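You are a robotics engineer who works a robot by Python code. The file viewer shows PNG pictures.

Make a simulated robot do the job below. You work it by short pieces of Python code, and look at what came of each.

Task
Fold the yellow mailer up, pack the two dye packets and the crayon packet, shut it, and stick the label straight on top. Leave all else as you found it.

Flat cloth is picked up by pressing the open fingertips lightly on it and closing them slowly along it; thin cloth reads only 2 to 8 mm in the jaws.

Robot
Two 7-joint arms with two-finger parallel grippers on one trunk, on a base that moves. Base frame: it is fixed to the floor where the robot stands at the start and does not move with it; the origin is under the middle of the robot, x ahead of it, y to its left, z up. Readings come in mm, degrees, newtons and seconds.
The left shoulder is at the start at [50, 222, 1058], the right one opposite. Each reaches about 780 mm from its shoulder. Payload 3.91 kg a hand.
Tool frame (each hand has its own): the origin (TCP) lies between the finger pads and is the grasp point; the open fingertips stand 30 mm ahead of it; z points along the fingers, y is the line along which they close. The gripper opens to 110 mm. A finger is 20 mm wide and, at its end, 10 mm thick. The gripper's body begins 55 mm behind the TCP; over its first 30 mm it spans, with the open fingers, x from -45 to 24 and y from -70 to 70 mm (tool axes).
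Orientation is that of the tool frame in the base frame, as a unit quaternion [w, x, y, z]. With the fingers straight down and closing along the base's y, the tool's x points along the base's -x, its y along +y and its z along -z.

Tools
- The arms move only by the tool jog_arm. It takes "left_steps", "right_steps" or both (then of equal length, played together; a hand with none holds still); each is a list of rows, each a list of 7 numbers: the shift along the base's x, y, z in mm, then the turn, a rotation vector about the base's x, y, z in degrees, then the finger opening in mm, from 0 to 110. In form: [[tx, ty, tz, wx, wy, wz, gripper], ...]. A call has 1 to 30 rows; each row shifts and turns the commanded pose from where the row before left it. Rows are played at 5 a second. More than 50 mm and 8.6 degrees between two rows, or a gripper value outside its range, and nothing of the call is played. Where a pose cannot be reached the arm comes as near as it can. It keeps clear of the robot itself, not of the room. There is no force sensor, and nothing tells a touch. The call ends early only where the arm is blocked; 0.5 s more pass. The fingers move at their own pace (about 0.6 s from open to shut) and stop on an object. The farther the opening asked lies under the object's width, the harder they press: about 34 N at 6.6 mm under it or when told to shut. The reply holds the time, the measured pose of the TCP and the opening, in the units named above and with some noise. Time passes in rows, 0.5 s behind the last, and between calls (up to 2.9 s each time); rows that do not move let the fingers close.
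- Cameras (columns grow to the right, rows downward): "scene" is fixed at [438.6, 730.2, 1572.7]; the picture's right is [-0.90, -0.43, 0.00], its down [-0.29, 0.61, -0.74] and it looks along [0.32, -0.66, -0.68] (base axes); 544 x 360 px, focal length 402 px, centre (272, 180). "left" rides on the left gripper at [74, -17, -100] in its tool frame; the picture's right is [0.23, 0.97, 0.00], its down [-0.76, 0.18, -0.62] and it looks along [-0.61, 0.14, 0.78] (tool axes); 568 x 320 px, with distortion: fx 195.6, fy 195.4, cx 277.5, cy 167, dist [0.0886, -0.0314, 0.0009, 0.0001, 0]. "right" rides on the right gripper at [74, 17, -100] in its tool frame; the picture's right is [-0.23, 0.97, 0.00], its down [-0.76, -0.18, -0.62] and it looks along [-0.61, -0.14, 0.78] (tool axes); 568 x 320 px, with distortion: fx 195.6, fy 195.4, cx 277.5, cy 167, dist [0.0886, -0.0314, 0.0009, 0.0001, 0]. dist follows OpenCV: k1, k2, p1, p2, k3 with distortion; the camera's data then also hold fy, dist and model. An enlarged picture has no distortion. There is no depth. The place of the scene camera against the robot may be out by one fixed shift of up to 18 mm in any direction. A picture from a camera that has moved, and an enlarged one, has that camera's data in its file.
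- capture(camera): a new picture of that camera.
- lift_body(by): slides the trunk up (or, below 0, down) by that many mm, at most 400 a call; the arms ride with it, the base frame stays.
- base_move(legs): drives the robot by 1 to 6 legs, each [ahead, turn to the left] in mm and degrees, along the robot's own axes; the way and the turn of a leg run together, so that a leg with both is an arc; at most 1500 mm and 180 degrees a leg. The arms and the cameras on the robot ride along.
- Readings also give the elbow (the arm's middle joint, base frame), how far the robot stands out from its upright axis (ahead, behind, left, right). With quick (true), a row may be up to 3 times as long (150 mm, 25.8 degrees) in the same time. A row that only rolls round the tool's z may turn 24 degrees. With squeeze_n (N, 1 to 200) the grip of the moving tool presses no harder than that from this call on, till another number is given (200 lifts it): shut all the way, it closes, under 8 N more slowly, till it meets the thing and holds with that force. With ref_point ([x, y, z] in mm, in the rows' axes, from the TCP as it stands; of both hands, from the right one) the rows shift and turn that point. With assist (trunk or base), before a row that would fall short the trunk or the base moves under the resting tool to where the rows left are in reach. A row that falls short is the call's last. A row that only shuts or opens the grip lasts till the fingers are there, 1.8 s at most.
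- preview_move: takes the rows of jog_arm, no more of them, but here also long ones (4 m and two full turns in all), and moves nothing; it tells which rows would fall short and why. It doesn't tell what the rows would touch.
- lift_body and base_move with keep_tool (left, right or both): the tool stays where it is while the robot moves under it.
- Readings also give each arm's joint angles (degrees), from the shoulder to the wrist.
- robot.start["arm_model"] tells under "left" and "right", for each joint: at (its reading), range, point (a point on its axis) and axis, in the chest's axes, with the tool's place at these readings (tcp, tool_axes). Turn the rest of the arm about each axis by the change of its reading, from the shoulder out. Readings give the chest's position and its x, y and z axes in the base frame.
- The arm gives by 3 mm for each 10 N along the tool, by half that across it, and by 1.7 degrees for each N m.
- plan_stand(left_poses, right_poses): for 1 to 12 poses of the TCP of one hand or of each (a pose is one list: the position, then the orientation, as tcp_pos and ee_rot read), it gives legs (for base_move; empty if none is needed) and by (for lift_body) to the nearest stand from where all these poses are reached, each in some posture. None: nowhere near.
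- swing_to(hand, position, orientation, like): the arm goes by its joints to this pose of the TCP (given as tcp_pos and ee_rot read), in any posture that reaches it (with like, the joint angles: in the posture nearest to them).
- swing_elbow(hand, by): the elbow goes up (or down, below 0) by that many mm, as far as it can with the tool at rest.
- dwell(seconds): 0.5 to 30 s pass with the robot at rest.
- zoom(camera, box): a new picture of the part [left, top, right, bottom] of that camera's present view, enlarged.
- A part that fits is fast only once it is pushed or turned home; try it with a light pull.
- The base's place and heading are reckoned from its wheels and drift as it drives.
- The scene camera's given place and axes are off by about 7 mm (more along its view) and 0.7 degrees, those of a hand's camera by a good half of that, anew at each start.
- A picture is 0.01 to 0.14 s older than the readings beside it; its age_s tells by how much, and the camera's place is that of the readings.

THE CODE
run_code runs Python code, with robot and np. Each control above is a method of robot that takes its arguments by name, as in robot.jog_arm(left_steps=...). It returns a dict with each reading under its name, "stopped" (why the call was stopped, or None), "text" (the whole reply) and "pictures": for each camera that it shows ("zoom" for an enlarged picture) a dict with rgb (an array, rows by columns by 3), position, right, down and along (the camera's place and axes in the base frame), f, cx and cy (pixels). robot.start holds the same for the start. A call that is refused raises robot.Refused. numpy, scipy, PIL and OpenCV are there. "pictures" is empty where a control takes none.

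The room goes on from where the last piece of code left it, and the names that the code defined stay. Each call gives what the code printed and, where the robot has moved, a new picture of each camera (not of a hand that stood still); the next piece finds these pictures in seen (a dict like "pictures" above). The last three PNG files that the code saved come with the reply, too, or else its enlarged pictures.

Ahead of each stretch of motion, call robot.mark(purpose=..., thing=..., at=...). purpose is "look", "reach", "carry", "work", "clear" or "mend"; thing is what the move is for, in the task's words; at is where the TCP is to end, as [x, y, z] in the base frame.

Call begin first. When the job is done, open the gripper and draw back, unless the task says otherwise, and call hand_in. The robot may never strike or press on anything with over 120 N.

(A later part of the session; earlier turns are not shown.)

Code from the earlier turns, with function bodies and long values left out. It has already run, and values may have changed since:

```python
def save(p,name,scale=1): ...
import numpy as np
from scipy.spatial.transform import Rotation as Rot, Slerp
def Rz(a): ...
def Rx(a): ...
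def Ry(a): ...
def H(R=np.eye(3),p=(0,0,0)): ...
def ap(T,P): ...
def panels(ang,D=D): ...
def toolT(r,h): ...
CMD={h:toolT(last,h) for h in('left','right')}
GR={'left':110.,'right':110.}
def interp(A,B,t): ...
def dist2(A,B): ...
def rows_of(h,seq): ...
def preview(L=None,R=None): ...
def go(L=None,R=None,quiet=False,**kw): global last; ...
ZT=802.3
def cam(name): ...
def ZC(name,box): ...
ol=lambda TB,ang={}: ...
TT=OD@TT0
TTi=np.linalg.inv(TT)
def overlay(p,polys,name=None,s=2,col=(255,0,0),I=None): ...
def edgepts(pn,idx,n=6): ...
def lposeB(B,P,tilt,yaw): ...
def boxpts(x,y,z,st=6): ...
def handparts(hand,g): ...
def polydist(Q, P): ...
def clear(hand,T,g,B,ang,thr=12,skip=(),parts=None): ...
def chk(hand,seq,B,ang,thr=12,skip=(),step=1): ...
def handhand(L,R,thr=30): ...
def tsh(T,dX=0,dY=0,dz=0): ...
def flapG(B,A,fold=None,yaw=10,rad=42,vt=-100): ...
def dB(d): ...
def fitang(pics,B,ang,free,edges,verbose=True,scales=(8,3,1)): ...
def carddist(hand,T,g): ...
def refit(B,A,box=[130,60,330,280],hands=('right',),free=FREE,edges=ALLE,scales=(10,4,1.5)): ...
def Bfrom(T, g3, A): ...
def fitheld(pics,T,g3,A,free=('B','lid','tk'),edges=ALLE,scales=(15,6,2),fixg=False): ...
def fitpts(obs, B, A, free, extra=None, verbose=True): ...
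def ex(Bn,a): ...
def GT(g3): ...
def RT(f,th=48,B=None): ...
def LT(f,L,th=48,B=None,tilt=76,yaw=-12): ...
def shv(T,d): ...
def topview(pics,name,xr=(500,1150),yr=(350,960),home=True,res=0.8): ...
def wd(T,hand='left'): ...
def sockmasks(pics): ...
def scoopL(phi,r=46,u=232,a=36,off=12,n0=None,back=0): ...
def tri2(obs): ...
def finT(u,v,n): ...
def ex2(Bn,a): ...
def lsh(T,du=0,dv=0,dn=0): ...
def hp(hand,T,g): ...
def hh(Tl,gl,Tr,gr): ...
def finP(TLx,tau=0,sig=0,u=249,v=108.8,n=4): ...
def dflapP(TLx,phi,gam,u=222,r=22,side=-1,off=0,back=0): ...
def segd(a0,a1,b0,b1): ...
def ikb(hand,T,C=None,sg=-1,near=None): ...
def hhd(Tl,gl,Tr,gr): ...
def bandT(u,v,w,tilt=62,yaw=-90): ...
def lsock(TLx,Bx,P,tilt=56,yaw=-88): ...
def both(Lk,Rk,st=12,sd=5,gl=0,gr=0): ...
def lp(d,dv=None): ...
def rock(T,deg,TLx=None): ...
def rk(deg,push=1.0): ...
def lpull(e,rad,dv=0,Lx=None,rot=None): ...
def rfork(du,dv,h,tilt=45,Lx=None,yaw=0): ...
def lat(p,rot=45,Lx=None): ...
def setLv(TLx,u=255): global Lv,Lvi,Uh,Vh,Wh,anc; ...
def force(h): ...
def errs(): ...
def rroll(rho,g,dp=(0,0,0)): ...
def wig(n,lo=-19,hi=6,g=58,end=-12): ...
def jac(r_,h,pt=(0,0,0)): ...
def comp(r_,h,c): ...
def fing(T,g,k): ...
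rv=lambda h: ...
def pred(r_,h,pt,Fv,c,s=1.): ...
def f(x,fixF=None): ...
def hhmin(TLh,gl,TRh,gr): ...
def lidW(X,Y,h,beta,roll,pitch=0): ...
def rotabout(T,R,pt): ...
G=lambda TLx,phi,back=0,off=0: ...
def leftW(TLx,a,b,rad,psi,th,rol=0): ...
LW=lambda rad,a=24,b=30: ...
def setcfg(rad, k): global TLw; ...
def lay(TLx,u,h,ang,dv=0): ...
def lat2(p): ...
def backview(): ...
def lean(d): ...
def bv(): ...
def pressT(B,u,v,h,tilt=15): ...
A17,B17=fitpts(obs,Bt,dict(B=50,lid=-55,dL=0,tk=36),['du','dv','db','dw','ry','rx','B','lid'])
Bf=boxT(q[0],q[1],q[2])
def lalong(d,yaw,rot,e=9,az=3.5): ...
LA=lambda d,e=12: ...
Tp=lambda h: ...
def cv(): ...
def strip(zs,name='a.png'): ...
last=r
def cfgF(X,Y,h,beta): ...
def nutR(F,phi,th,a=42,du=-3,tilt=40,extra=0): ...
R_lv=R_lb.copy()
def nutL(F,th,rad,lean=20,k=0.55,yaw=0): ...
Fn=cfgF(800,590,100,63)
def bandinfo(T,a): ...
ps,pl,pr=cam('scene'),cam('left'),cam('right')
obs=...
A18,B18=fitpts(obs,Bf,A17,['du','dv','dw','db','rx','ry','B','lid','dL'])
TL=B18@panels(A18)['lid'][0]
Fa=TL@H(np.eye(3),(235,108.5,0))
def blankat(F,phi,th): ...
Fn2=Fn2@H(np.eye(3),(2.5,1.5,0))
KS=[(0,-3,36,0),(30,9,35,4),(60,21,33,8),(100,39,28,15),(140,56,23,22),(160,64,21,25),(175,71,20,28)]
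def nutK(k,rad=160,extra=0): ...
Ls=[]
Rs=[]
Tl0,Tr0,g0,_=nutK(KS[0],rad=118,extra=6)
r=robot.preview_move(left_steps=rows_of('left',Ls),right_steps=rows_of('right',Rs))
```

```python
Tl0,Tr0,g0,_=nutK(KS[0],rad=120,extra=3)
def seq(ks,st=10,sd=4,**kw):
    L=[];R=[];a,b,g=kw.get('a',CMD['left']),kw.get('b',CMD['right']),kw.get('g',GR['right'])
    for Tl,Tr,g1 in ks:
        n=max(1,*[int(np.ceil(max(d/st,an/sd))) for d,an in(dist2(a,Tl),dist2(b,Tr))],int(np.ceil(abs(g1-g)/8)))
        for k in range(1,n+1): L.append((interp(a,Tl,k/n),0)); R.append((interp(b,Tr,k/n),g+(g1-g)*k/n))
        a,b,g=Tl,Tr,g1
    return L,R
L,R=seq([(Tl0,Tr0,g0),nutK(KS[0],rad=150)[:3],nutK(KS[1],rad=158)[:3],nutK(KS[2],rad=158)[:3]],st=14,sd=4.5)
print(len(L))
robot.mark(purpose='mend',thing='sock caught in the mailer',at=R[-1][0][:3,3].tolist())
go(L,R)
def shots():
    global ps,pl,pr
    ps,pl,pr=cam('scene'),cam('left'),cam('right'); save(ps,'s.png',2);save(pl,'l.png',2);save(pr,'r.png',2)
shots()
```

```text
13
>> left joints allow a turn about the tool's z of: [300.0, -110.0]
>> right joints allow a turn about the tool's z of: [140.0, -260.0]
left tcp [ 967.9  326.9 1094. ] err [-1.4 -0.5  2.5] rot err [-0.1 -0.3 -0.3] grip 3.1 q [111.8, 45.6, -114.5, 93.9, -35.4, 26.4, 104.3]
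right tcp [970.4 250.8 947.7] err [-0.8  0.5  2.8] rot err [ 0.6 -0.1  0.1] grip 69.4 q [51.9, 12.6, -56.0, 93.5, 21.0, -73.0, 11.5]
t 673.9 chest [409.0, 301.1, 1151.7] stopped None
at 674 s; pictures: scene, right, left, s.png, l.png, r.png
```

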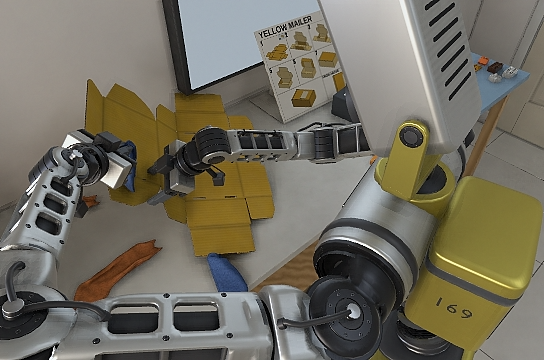

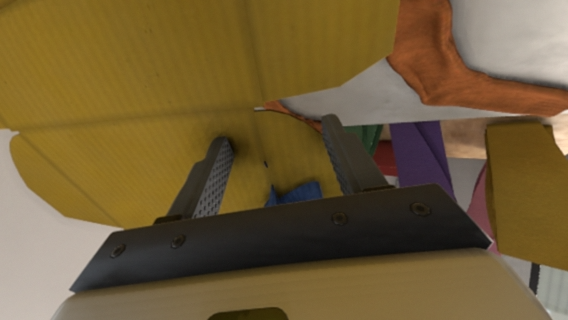

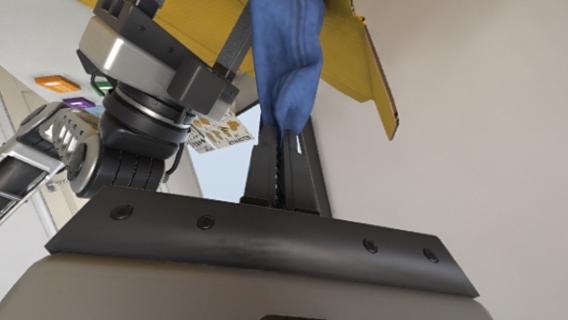

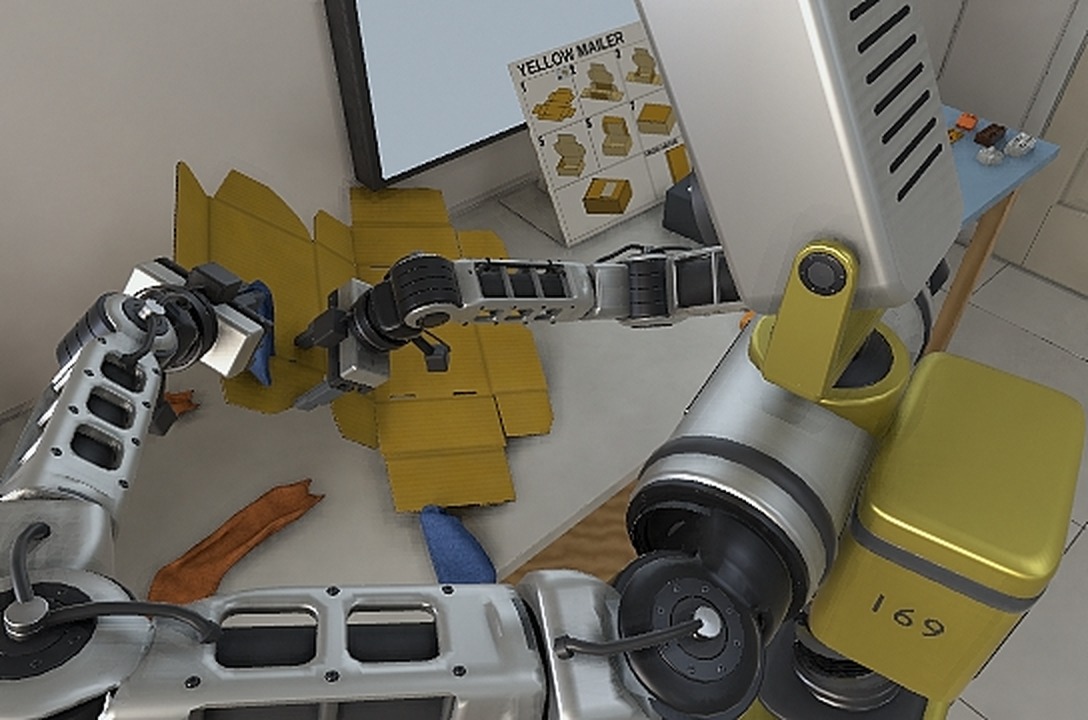

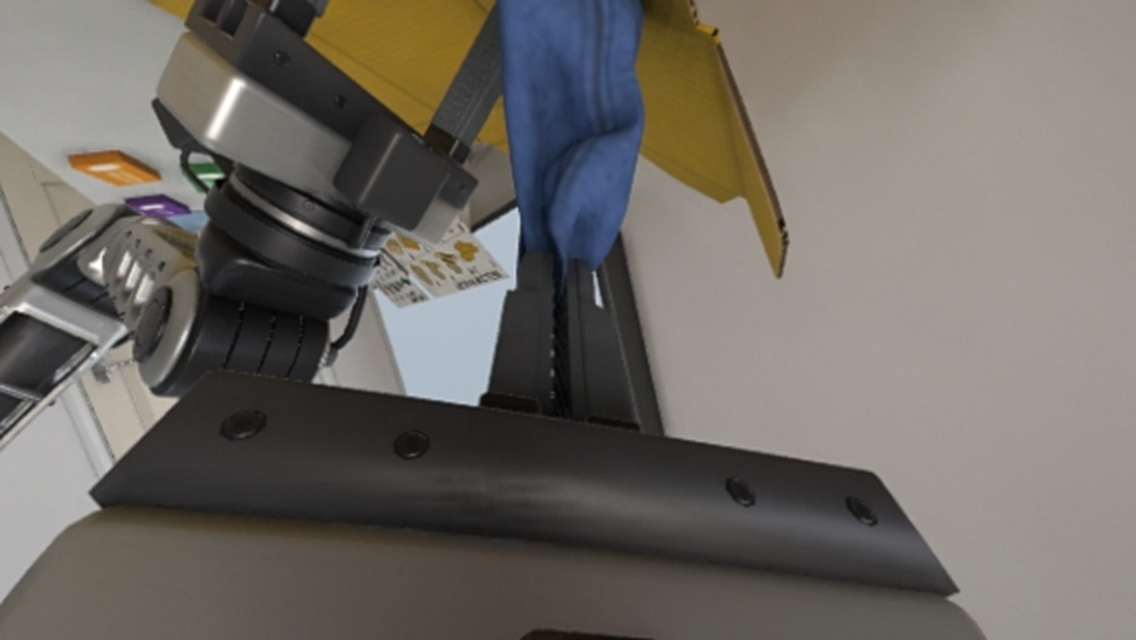

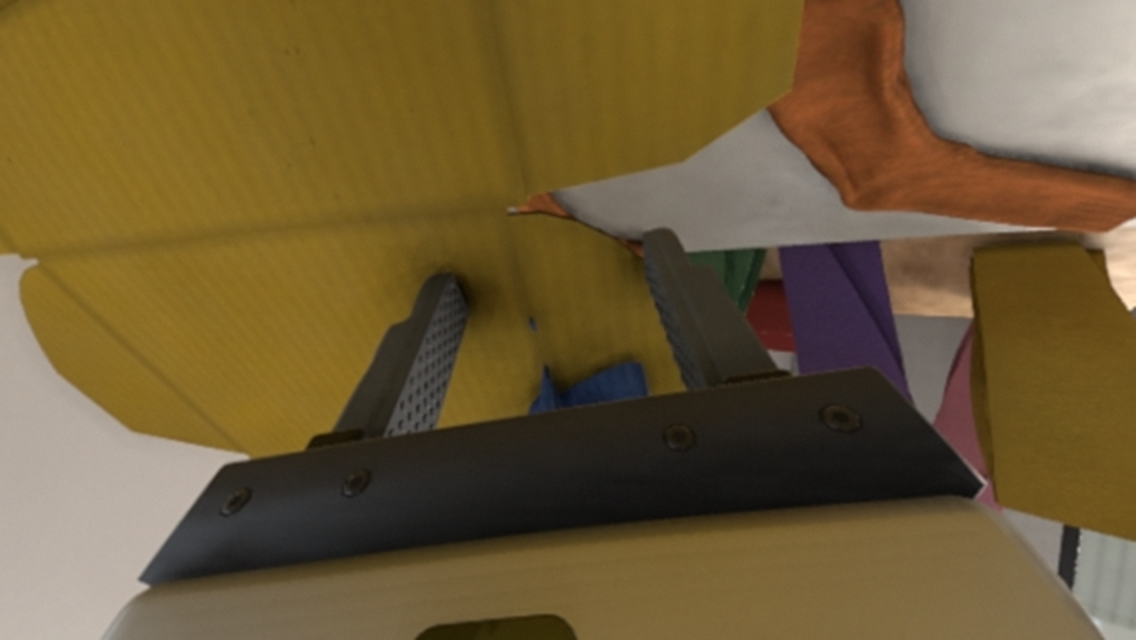

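```python
obs=[(pr,(510,211),'lid',(156.5,108.5)),(pr,(37,258),'lid',(156.5,-108.5)),(pr,(134,432),'dR',(275.5,-177)),
(ps,(232,169),'dR',(275.5,-177)),(ps,(210,198),'lid',(305,-108.5)),(ps,(314,241),'lid',(156.5,-108.5)),(ps,(224,400),'dL',(275.5,177)),(ps,(270,413),'dL',(221.5,177)),
(ps,(405,396),'base',(40.4,111.5)),(ps,(464,393),'base',(-40.4,111.5)),(ps,(396,512),'iL',(71,280)),(ps,(516,499),'iL',(-71,280)),(ps,(351,187),'iR',(71,-280)),(ps,(441,191),'iR',(-71,-280)),
(pl,(722,202),'dR',(275.5,-177)),(pl,(742,195),'lid',(305,-108.5)),(pl,(716,30),'lid',(305,108.5))]
A19,B19=fitpts(obs,B18,A18,['du','dv','dw','db','rx','ry','B','lid','dL'])
TL=B19@panels(A19)['lid'][0]
Fa=TL@H(np.eye(3),(235,108.5,0))
print('anchor',ap(TTi,Fa[:3,3]),'rel Fn2',np.degrees(Rot.from_matrix((np.linalg.inv(Fn2)@Fa)[:3,:3]).as_rotvec()),(np.linalg.inv(Fn2)@Fa)[:3,3])
print(bandinfo(toolT(last,'left'),Fa[:3,3]), 'left tip in lid',ap(np.linalg.inv(TL)@toolT(last,'left'),np.array([0,0,15.])))
for s_ in(1,-1): print('tip',ap(np.linalg.inv(TL)@toolT(last,'right'),np.array([[10,s_*35,30.],[-10,s_*35,30.]])))
overlay(ps,ol(B19,A19),'s.png');overlay(pr,ol(B19,A19),'r.png');overlay(pl,ol(B19,A19),'l.png')
```

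```text
{'du': 70.2, 'dv': -32.4, 'dw': 10.3, 'db': 4.1, 'rx': -14.2, 'ry': 0.6, 'B': 40.0, 'lid': -6.7, 'dL': -15.5} res [ 1. -2. -3. -1.  2. -3. -1. -1. -1. -4.  0.  2.  0.  1.  0.  1. -1. -1.  2. -1.  0.  6. -0.  7.  0.  0.  1. -1.  4.  0.  8.  4.  0.  2.]
anchor [833.4 640.7 967.9] rel Fn2 [ -9.8 -33.6   6.5] [42.3 -0.9 29.6]
(np.float64(132.0), [0.64, -0.13, 0.76]) left tip in lid [318.3 138.1  98.2]
tip [[174.1 147.9 -11.5]
 [194.  148.7 -11.8]]
tip [[177.1  78.9   0.3]
 [197.1  79.8  -0.1]]
at 674 s; pictures: s.png, r.png, l.png
```

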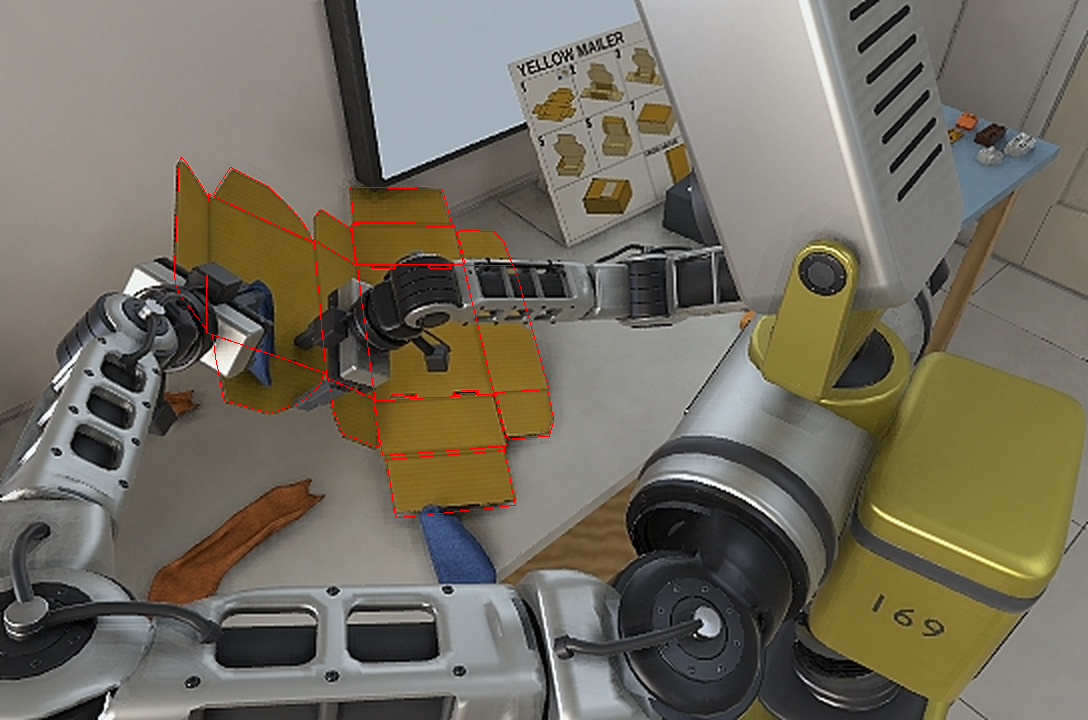

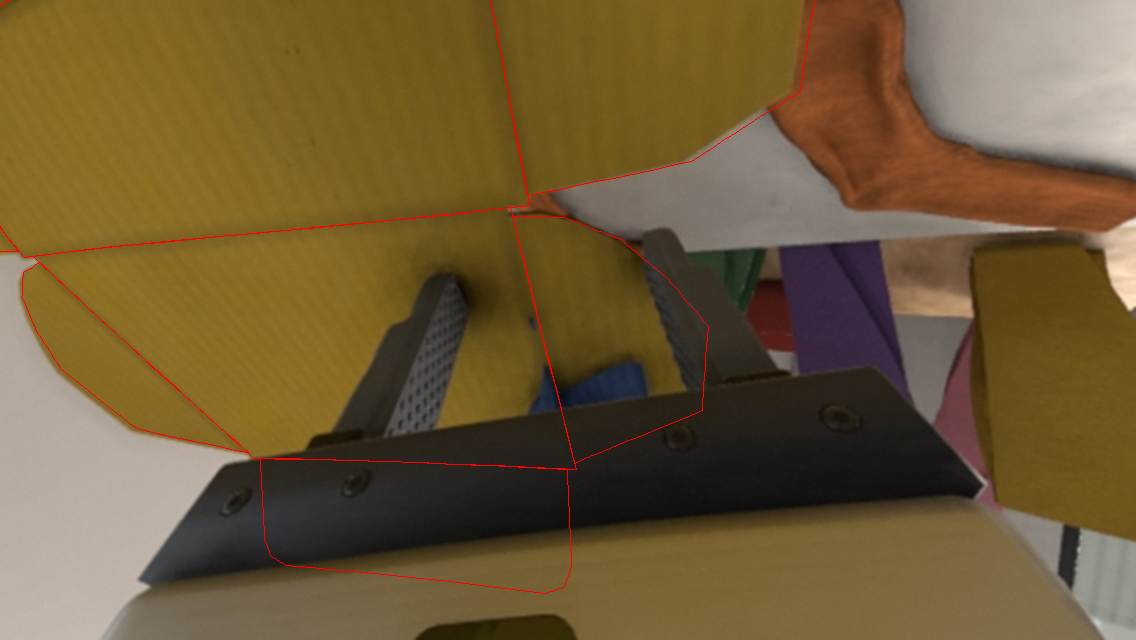

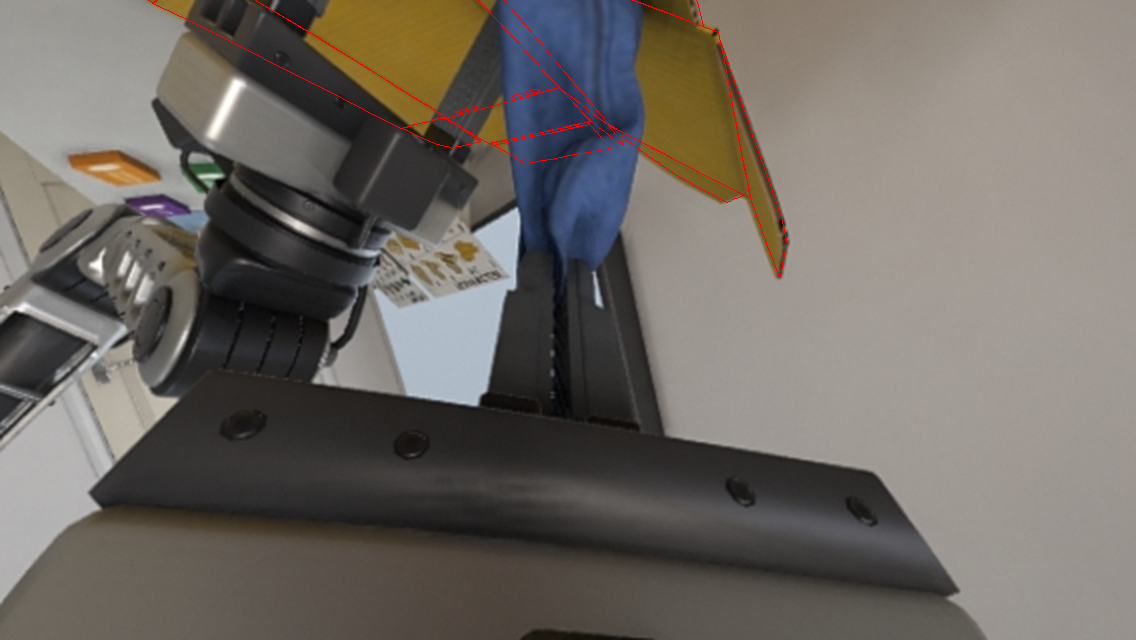

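```python
Fn2=TT@H(Rz(63)@Ry(-20),(822,622,ZT+160))
KS=[(0,-3,30,0),(30,11,30,0),(60,24,29,0),(100,41,26,2),(140,58,22,4),(160,66,21,5),(175,73,20,6)]
Ls=[];Rs=[]
for k in KS:
    Tl,Tr,g,F=nutK(k); Bx,ax=blankat(F,k[0],k[1])
    print(k,'g',round(g),'hh',round(hhmin(Tl,3,Tr,g)),round(wd(Tl,'left')),round(wd(Tr,'right')),[c for c in clear('right',Tr,g,Bx,ax,thr=10) if c[0][0]!='f'])
    Ls.append((Tl,0));Rs.append((Tr,g))
Tl0,Tr0,g0,_=nutK(KS[0],rad=117,extra=0)
print('hh0',hhmin(Tl0,3,Tr0,g0),dist2(CMD['left'],Tl0),dist2(CMD['right'],Tr0))
r=robot.preview_move(left_steps=rows_of('left',Ls),right_steps=rows_of('right',Rs));print(r['text'])
print(ap(TTi,CMD['left'][:3,3]),ap(TTi,Tl0[:3,3]),ap(TTi,CMD['right'][:3,3]),ap(TTi,Tr0[:3,3]))
for kk,v in handparts('left',3).items():
    for k2,v2 in handparts('right',g0).items():
        from scipy.spatial import cKDTree
        d=cKDTree(ap(Tl0,v)).query(ap(Tr0,v2))[0].min()
        if d<45: print(kk,k2,round(d))
```

```text
(0, -3, 30, 0) g 80 hh 54 488 452 []
(30, 11, 30, 0) g 77 hh 59 436 436 []
(60, 24, 29, 0) g 69 hh 62 399 433 []
(100, 41, 26, 2) g 50 hh 60 378 446 []
(140, 58, 22, 4) g 25 hh 52 391 473 [('cam', 'eBL', 1)]
(160, 66, 21, 5) g 11 hh 49 408 486 [('cam', 'eBL', 0)]
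(175, 73, 20, 6) g 0 hh 46 429 499 [('cam', 'eBL', 0)]
hh0 22.289151133826927 (np.float64(63.97470191561132), np.float64(23.01660348512818)) (np.float64(43.38074668596795), np.float64(25.43432879189533))
every row is in reach
[ 772.8  668.8 1092.4] [ 819.4  625.  1090.7] [803.9 598.2 945.8] [813.3 601.2 988.1]
f+ body 33
f- body 22
f- hous 42
body body 34
body hous 30
at 676 s; pictures: scene
```

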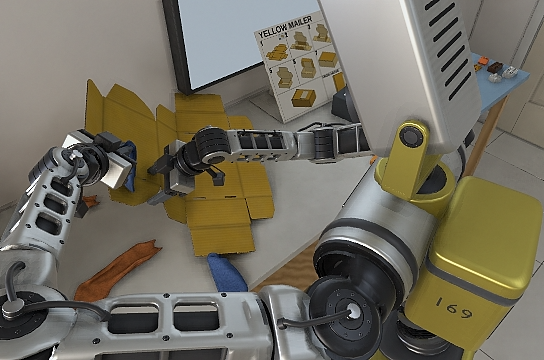

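```python
KS[0]=(0,-3,37,0);KS[1]=(30,11,34,0);KS[2]=(60,24,31,0)
Tl0=nutK(KS[0],rad=117)[0]
Tsb,g0=nutR(Fn2,0,-3,tilt=37,du=-22,extra=16)
L,R=seq([(Tl0,Tsb,g0)],st=12,sd=4.5)
print([round(float(hhmin(l[0],3,r[0],r[1]))) for l,r in zip(L,R)])
robot.mark(purpose='mend',thing='sock caught in the mailer',at=R[-1][0][:3,3].tolist())
go(L,R)
shots()
```

```text
[64, 60, 56, 52, 50, 50, 49]
>> left joints allow a turn about the tool's z of: [310.0, -60.0]
>> right joints allow a turn about the tool's z of: [190.0, -350.0]
left tcp [ 995.8  267.8 1090.1] err [ 0.1 -1.4  0.4] rot err [-0.4 -0.2  0.1] grip 3.1 q [125.1, 19.1, -131.6, 79.6, -39.3, 33.5, 128.9]
right tcp [962.5 233.7 994.1] err [-1.1  0.2 -0.3] rot err [ 0.2 -0.  -0.1] grip 80.4 q [48.4, 20.2, -42.6, 96.2, 51.0, -60.2, 2.0]
t 678.2 chest [408.8, 301.7, 1154.3] stopped None
at 678 s; pictures: scene, right, left, s.png, l.png, r.png
```

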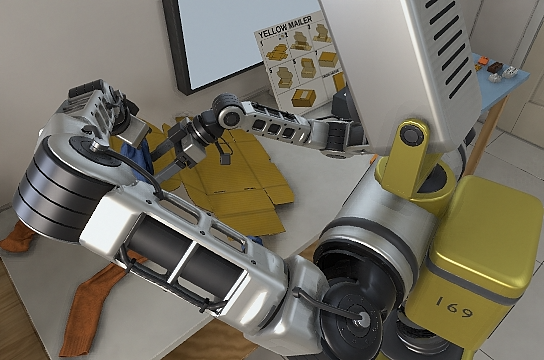

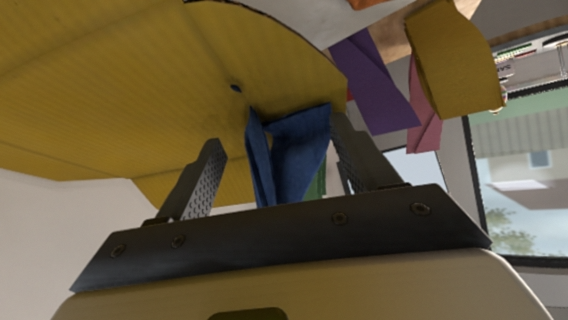

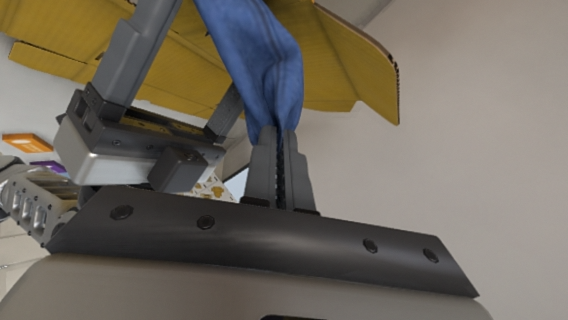

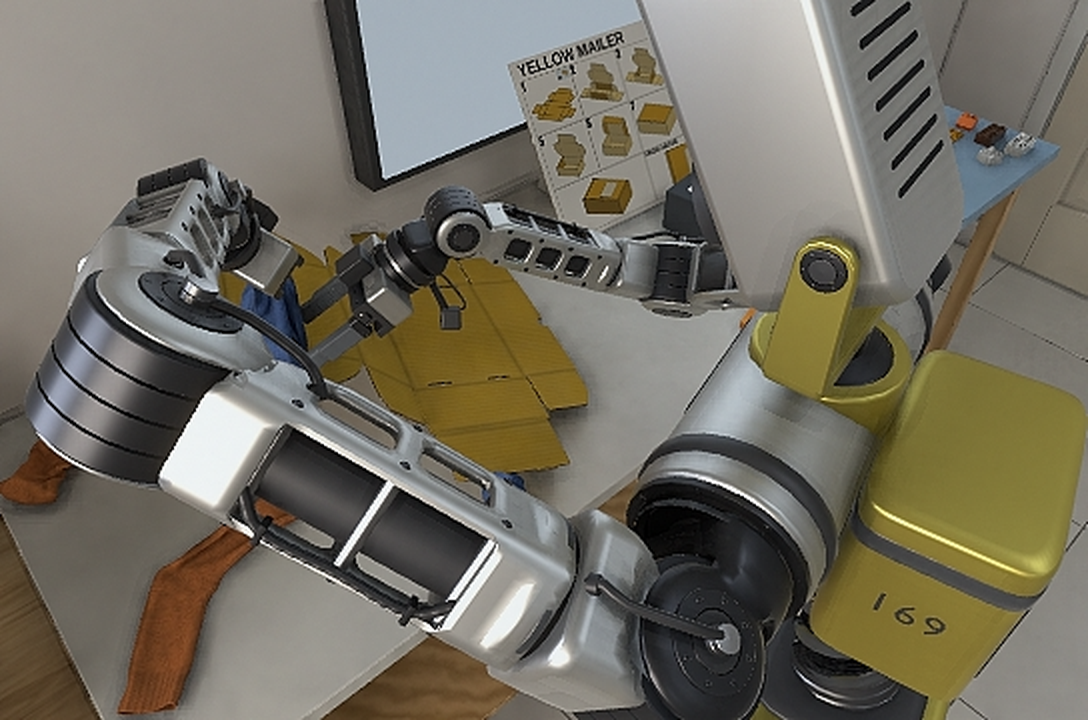

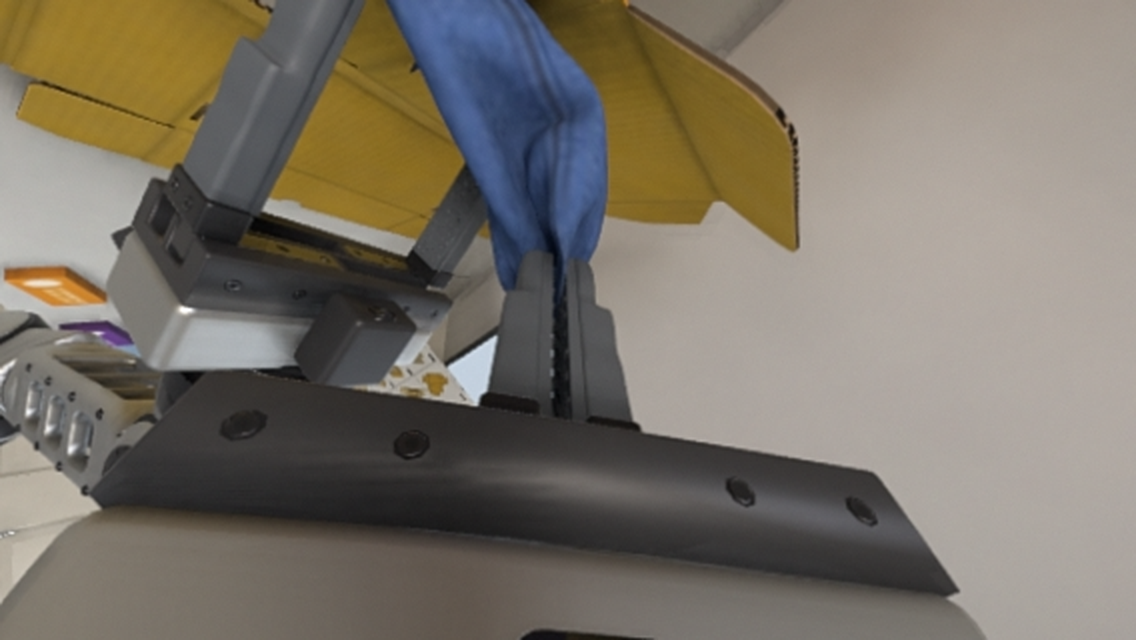

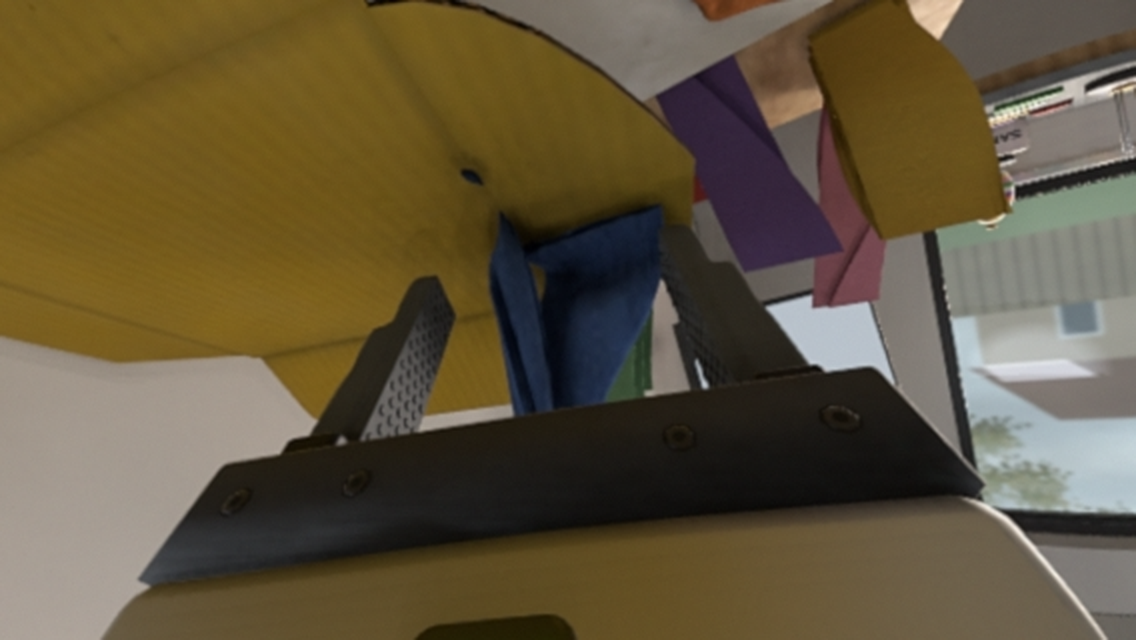

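```python
obs=[(pr,(368,4),'lid',(156.5,108.5)),(pr,(694,160),'dL',(221.5,177)),(pr,(258,357),'lid',(305,-108.5)),(pr,(116,362),'dR',(275.5,-177)),
(ps,(440,382),'base',(40.4,111.5)),(ps,(498,377),'base',(-40.4,111.5)),(ps,(569,464),'iL',(-71,280)),
(pl,(698,223),'dR',(275.5,-177)),(pl,(722,201),'lid',(305,-108.5)),(pl,(628,4),'lid',(305,108.5))]
A20,B20=fitpts(obs,B18,A18,['du','dv','dw','db','rx','ry','B','lid','dL'])
def rep(B,A,F,g=40):
    global TL,Fa
    TL=B@panels(A)['lid'][0]; Fa=TL@H(np.eye(3),(235,108.5,0))
    print('anchor',ap(TTi,Fa[:3,3]),'rel F',np.degrees(Rot.from_matrix((np.linalg.inv(F)@Fa)[:3,:3]).as_rotvec()),(np.linalg.inv(F)@Fa)[:3,3])
    print(bandinfo(toolT(last,'left'),Fa[:3,3]), 'left tip in lid',ap(np.linalg.inv(TL)@toolT(last,'left'),np.array([0,0,15.])))
    g=last['right_gripper_width']/2
    for s_ in(1,-1): print('tip',ap(np.linalg.inv(TL)@toolT(last,'right'),np.array([[10,s_*g,30.],[-10,s_*g,30.]])).round(0).tolist())
rep(B20,A20,Fn2)
overlay(ps,ol(B20,A20),'s.png');overlay(pr,ol(B20,A20),'r.png');overlay(pl,ol(B20,A20),'l.png')
```

```text
{'du': 37.5, 'dv': -42.3, 'dw': -7.5, 'db': 9.9, 'rx': 2.3, 'ry': -1.1, 'B': 36.3, 'lid': -20.5, 'dL': 1.7} res [-0.  0.  1. -0. -9.  1. -0. -2. -0.  2.  1.  2.  2. -1.  6.  1.  3.  2.  0. -1.]
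anchor [826.  606.6 958.5] rel F [ 6.1 -9.2  5.6] [-12.5 -10.5   0.5]
(np.float64(122.0), [0.45, -0.42, 0.79]) left tip in lid [304.3 117.3  99.6]
tip [[233.0, 162.0, 14.0], [250.0, 160.0, 23.0]]
tip [[225.0, 82.0, 19.0], [242.0, 81.0, 28.0]]
at 678 s; pictures: s.png, r.png, l.png
```

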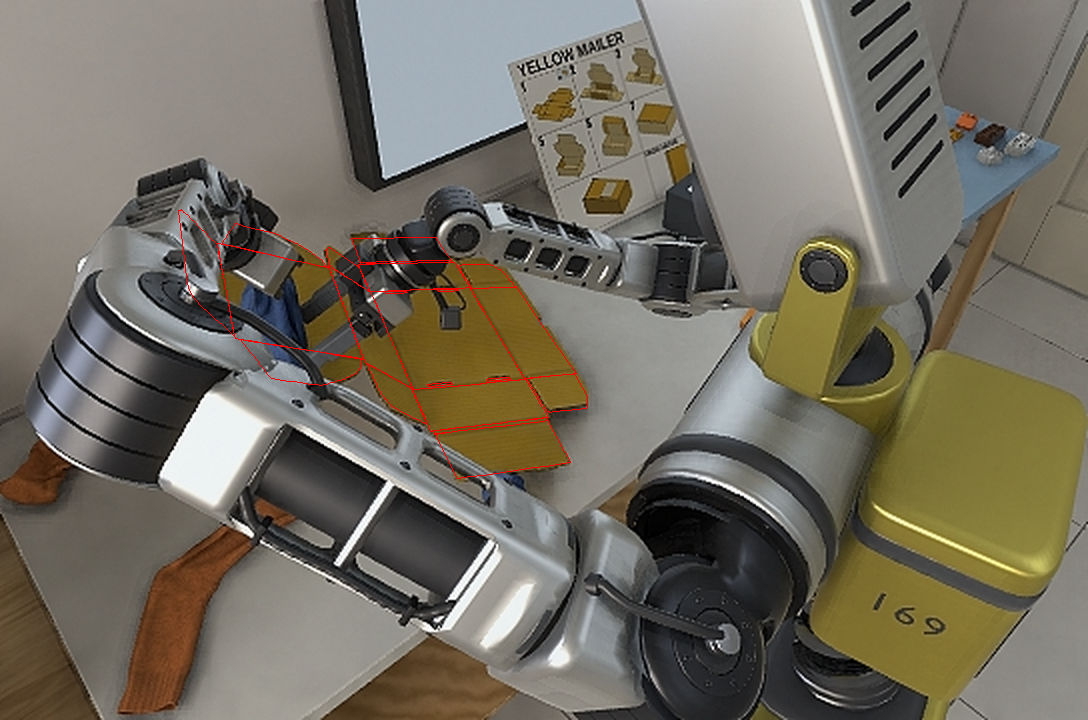

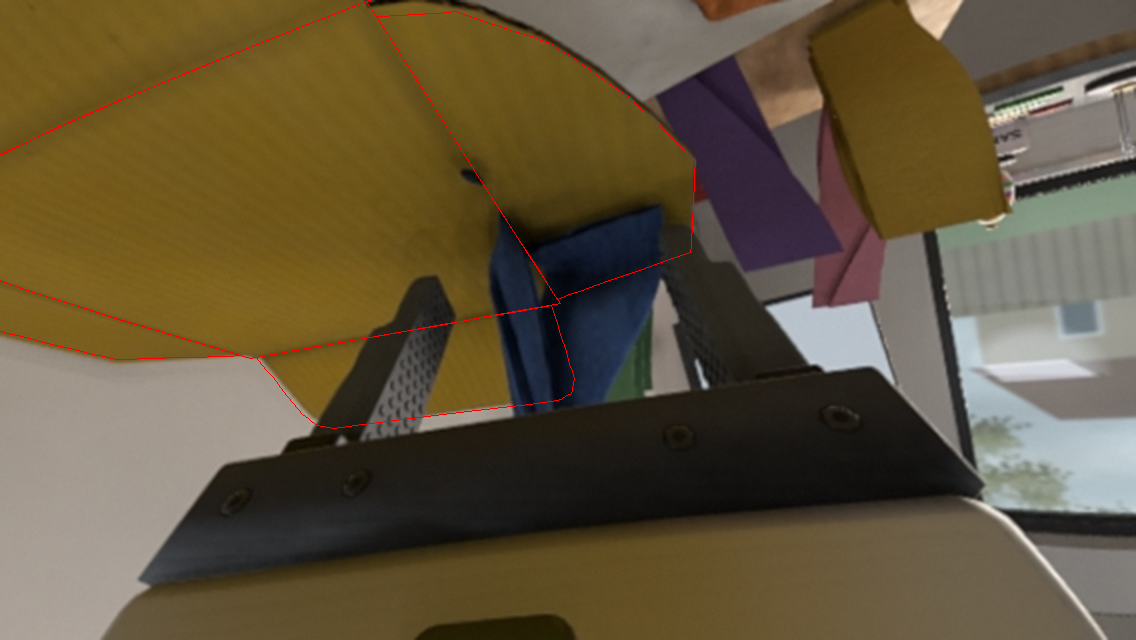

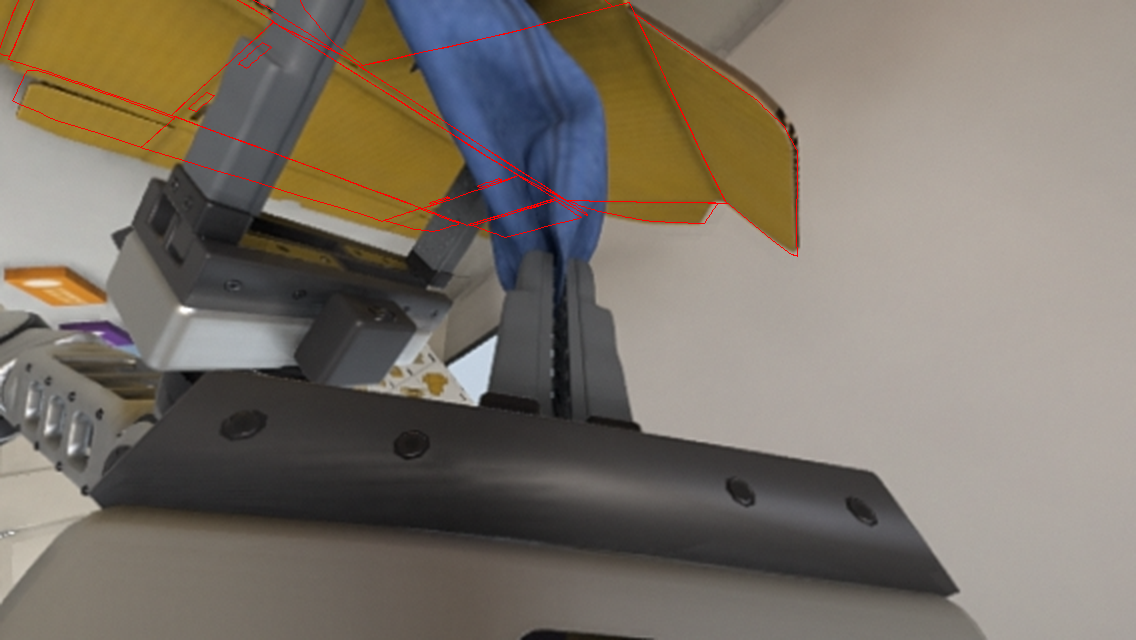

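```python
aT=ap(TTi,Fa[:3,3]); lT=ap(TTi@toolT(last,'left'),np.array([0,0,15.])); print(aT,lT)
Fn2=TT@H(Rz(69)@Ry(-25),(aT[0]-2,aT[1]+4,aT[2]+12))
def nutK(k,rad=160,extra=0,lean=27,du=2,kk=0.85):
    phi,th,tilt,dz=k; F=H(np.eye(3),(0,0,dz))@Fn2
    Tr,g=nutR(F,phi,th,tilt=tilt,du=du,extra=extra); Tl=nutL(F,th,rad,lean=lean,k=kk)
    Tl=Tl.copy(); Tl[:3,:3]=F[:3,:3]@Rx(-th*kk)@Ry(5)@Rz(-6)@R_lv
    return Tl,Tr,g,F
KS=[(0,-4,31,0),(30,10,31,0),(60,24,29,0),(100,41,26,0),(140,58,22,0),(160,66,21,0),(175,73,20,0)]
Ls=[];Rs=[]
for k in KS:
    Tl,Tr,g,F=nutK(k); Bx,ax=blankat(F,k[0],k[1])
    print(k,'g',round(g),'hh',round(hhmin(Tl,3,Tr,g)),round(wd(Tl,'left')),round(wd(Tr,'right')))
    Ls.append((Tl,0));Rs.append((Tr,g))
r=robot.preview_move(left_steps=rows_of('left',Ls),right_steps=rows_of('right',Rs));print(r['text'])
k0=nutK(KS[0],rad=112,extra=2)
print(dist2(CMD['left'],k0[0]),dist2(CMD['right'],k0[1]),hhmin(k0[0],3,k0[1],k0[2]))
L,R=seq([k0[:3],nutK(KS[0],rad=150)[:3],nutK(KS[1],rad=160)[:3]],st=13,sd=4.5)
print(len(L))
if 'every row' in r['text']:
    robot.mark(purpose='mend',thing='sock caught in the mailer',at=R[-1][0][:3,3].tolist())
    go(L,R); shots()
```

```text
[826.  606.6 958.5] [ 827.8  618.1 1079.6]
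(0, -4, 31, 0) g 80 hh 58 501 457
(30, 10, 31, 0) g 77 hh 64 447 434
(60, 24, 29, 0) g 69 hh 65 404 427
(100, 41, 26, 0) g 50 hh 64 377 434
(140, 58, 22, 0) g 25 hh 57 383 457
(160, 66, 21, 0) g 11 hh 55 398 471
(175, 73, 20, 0) g 0 hh 52 417 484
every row is in reach
(np.float64(10.782260427927099), np.float64(2.903391281799426)) (np.float64(20.87119397931845), np.float64(6.837631143057847)) 24.092316060342707
9
>> left joints allow a turn about the tool's z of: [310.0, -70.0]
>> right joints allow a turn about the tool's z of: [160.0, -320.0]
left tcp [ 974.4  283.4 1134.2] err [ 0.8 -1.1 -3. ] rot err [ 0.6 -0.  -0.3] grip 3.1 q [130.1, 27.5, -128.9, 88.5, -40.5, 30.5, 124.7]
right tcp [982.7 247.3 995.9] err [-0.1  0.2  9.7] rot err [ 1.2 -0.8  0.2] grip 77.2 q [51.4, 17.4, -47.0, 93.1, 42.1, -57.9, -1.3]
t 680.8 chest [408.8, 301.9, 1154.3] stopped None
at 681 s; pictures: scene, right, left, s.png, l.png, r.png
```

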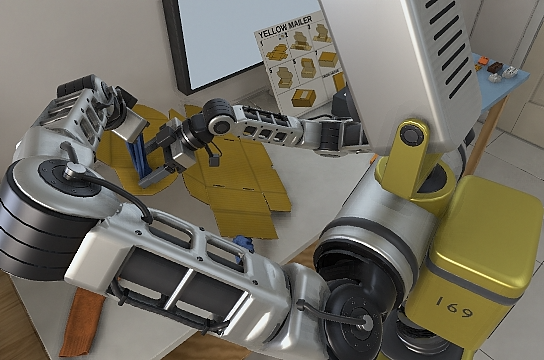

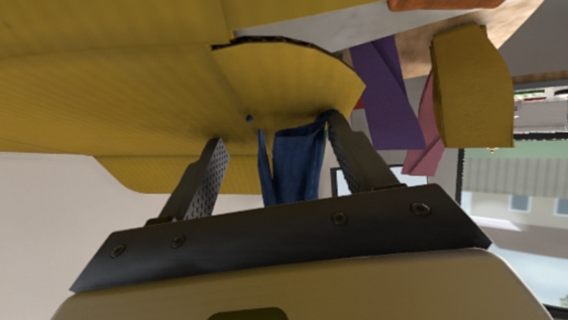

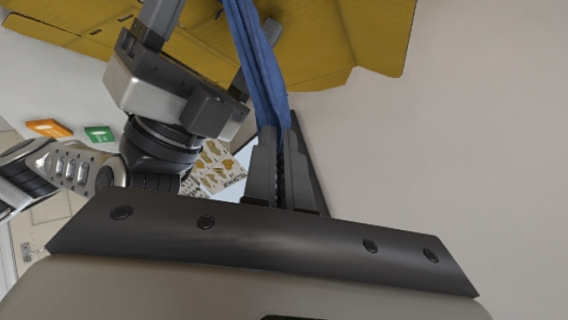

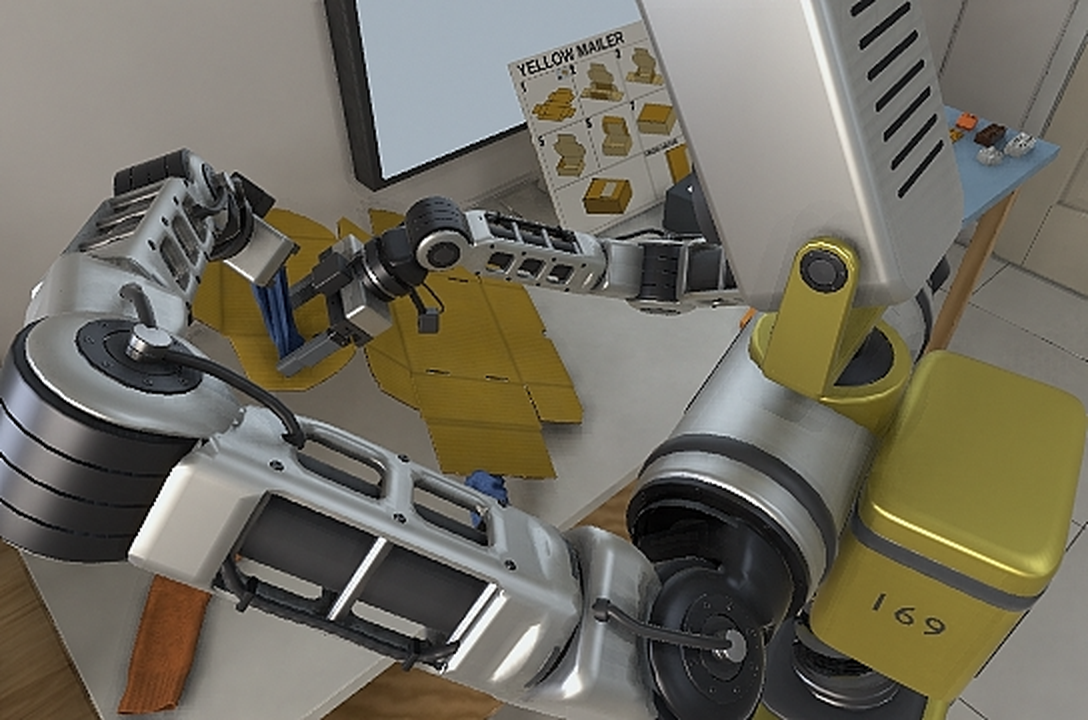

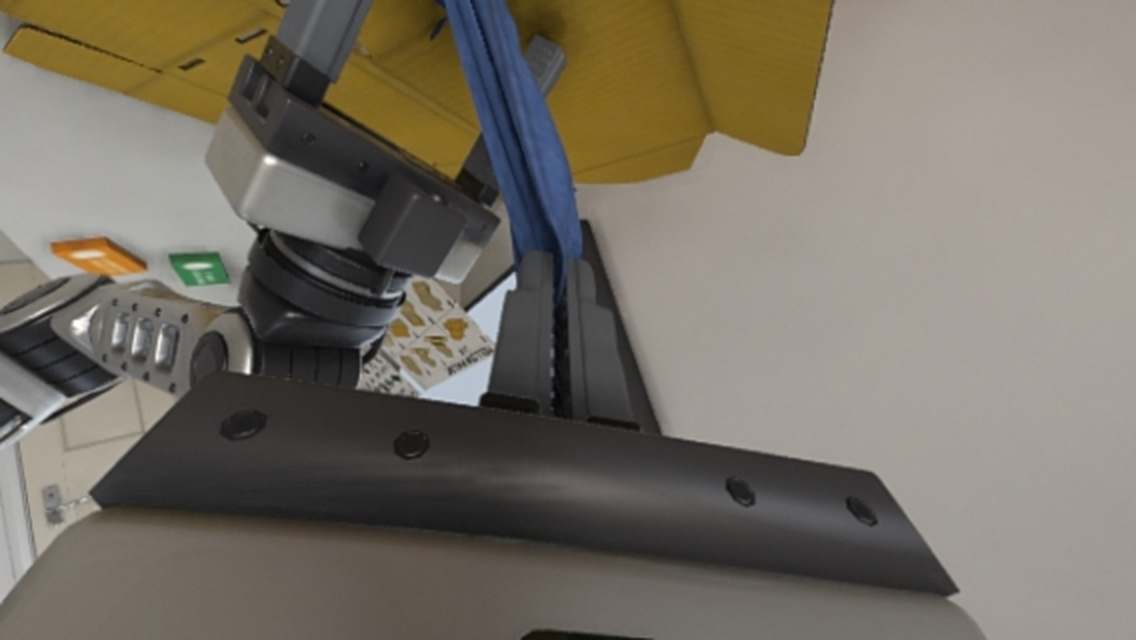

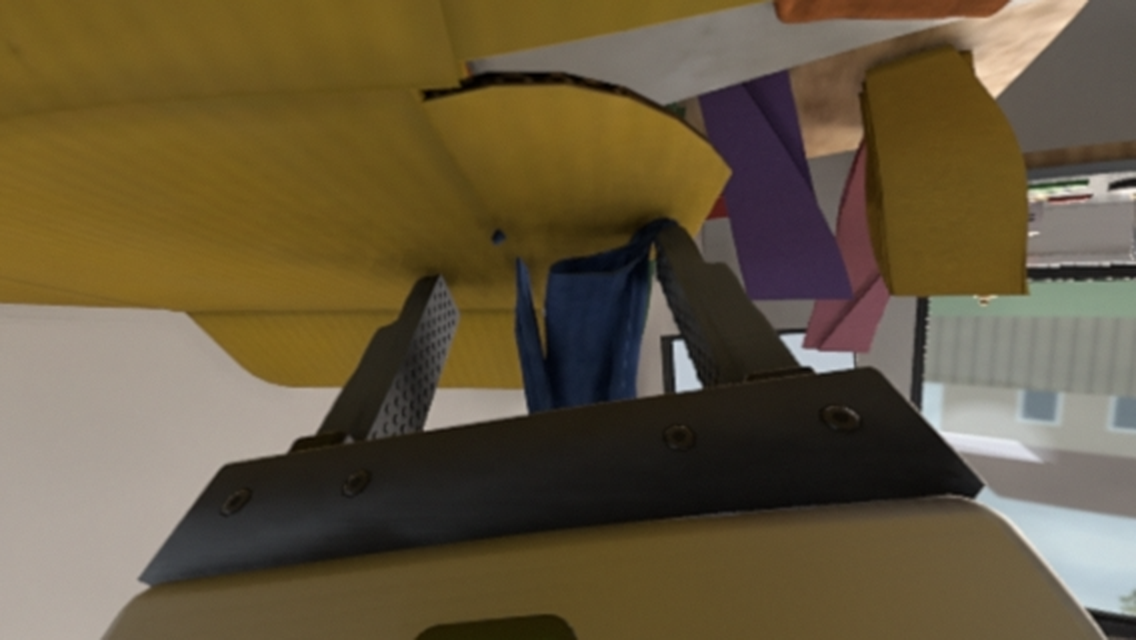

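```python
obs=[(pr,(424,95),'lid',(156.5,108.5)),(pr,(731,174),'dL',(221.5,177)),(pr,(186,311),'lid',(305,-108.5)),
(ps,(437,373),'base',(40.4,111.5)),(ps,(496,378),'base',(-40.4,111.5)),(ps,(557,477),'iL',(-71,280)),(ps,(440,474),'iL',(71,280)),(ps,(256,388),'dL',(275.5,177)),(ps,(310,390),'dL',(221.5,177)),(ps,(228,333),'lid',(305,108.5)),
(pl,(690,169),'dR',(275.5,-177)),(pl,(713,131),'lid',(305,-108.5)),(pl,(249,36),'base',(40.4,111.5)),(pl,(191,64),'base',(-40.4,111.5))]
A21,B21=fitpts(obs,B20,A20,['du','dv','dw','db','rx','ry','B','lid','dL'])
rep(B21,A21,Fn2)
print(clear('right',toolT(last,'right'),77,B21,A21,thr=25))
overlay(ps,ol(B21,A21),'s.png');overlay(pr,ol(B21,A21),'r.png')
z=ZC('right',[220,80,380,170]); save(z,'l.png',2)
```

```text
{'du': -0.9, 'dv': 15.4, 'dw': 30.0, 'db': -5.0, 'rx': -3.7, 'ry': -8.1, 'B': 29.9, 'lid': -36.0, 'dL': -18.9} res [ -0.   0.   4.  -1. -21.  -0.   2.  -1.   3.  -1.   2.  -2.   2.  -3.  -3.   1.  -4.  -1.  -5.   1.   2.  -1.   3.   2.   3.  -6.  -0.  -1.]
anchor [829.8 610.  978.1] rel F [-0.3  9.5 -4.3] [ 4.6 -5.7  6.3]
(np.float64(150.0), [0.48, -0.33, 0.81]) left tip in lid [274.6 141.5 140.7]
tip [[236.0, 151.0, -13.0], [251.0, 154.0, 0.0]]
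tip [[240.0, 75.0, -0.0], [255.0, 78.0, 13.0]]
[('f+', 'dL', 2), ('f-', 'lid', 0)]
at 682 s; pictures: s.png, r.png, l.png
```

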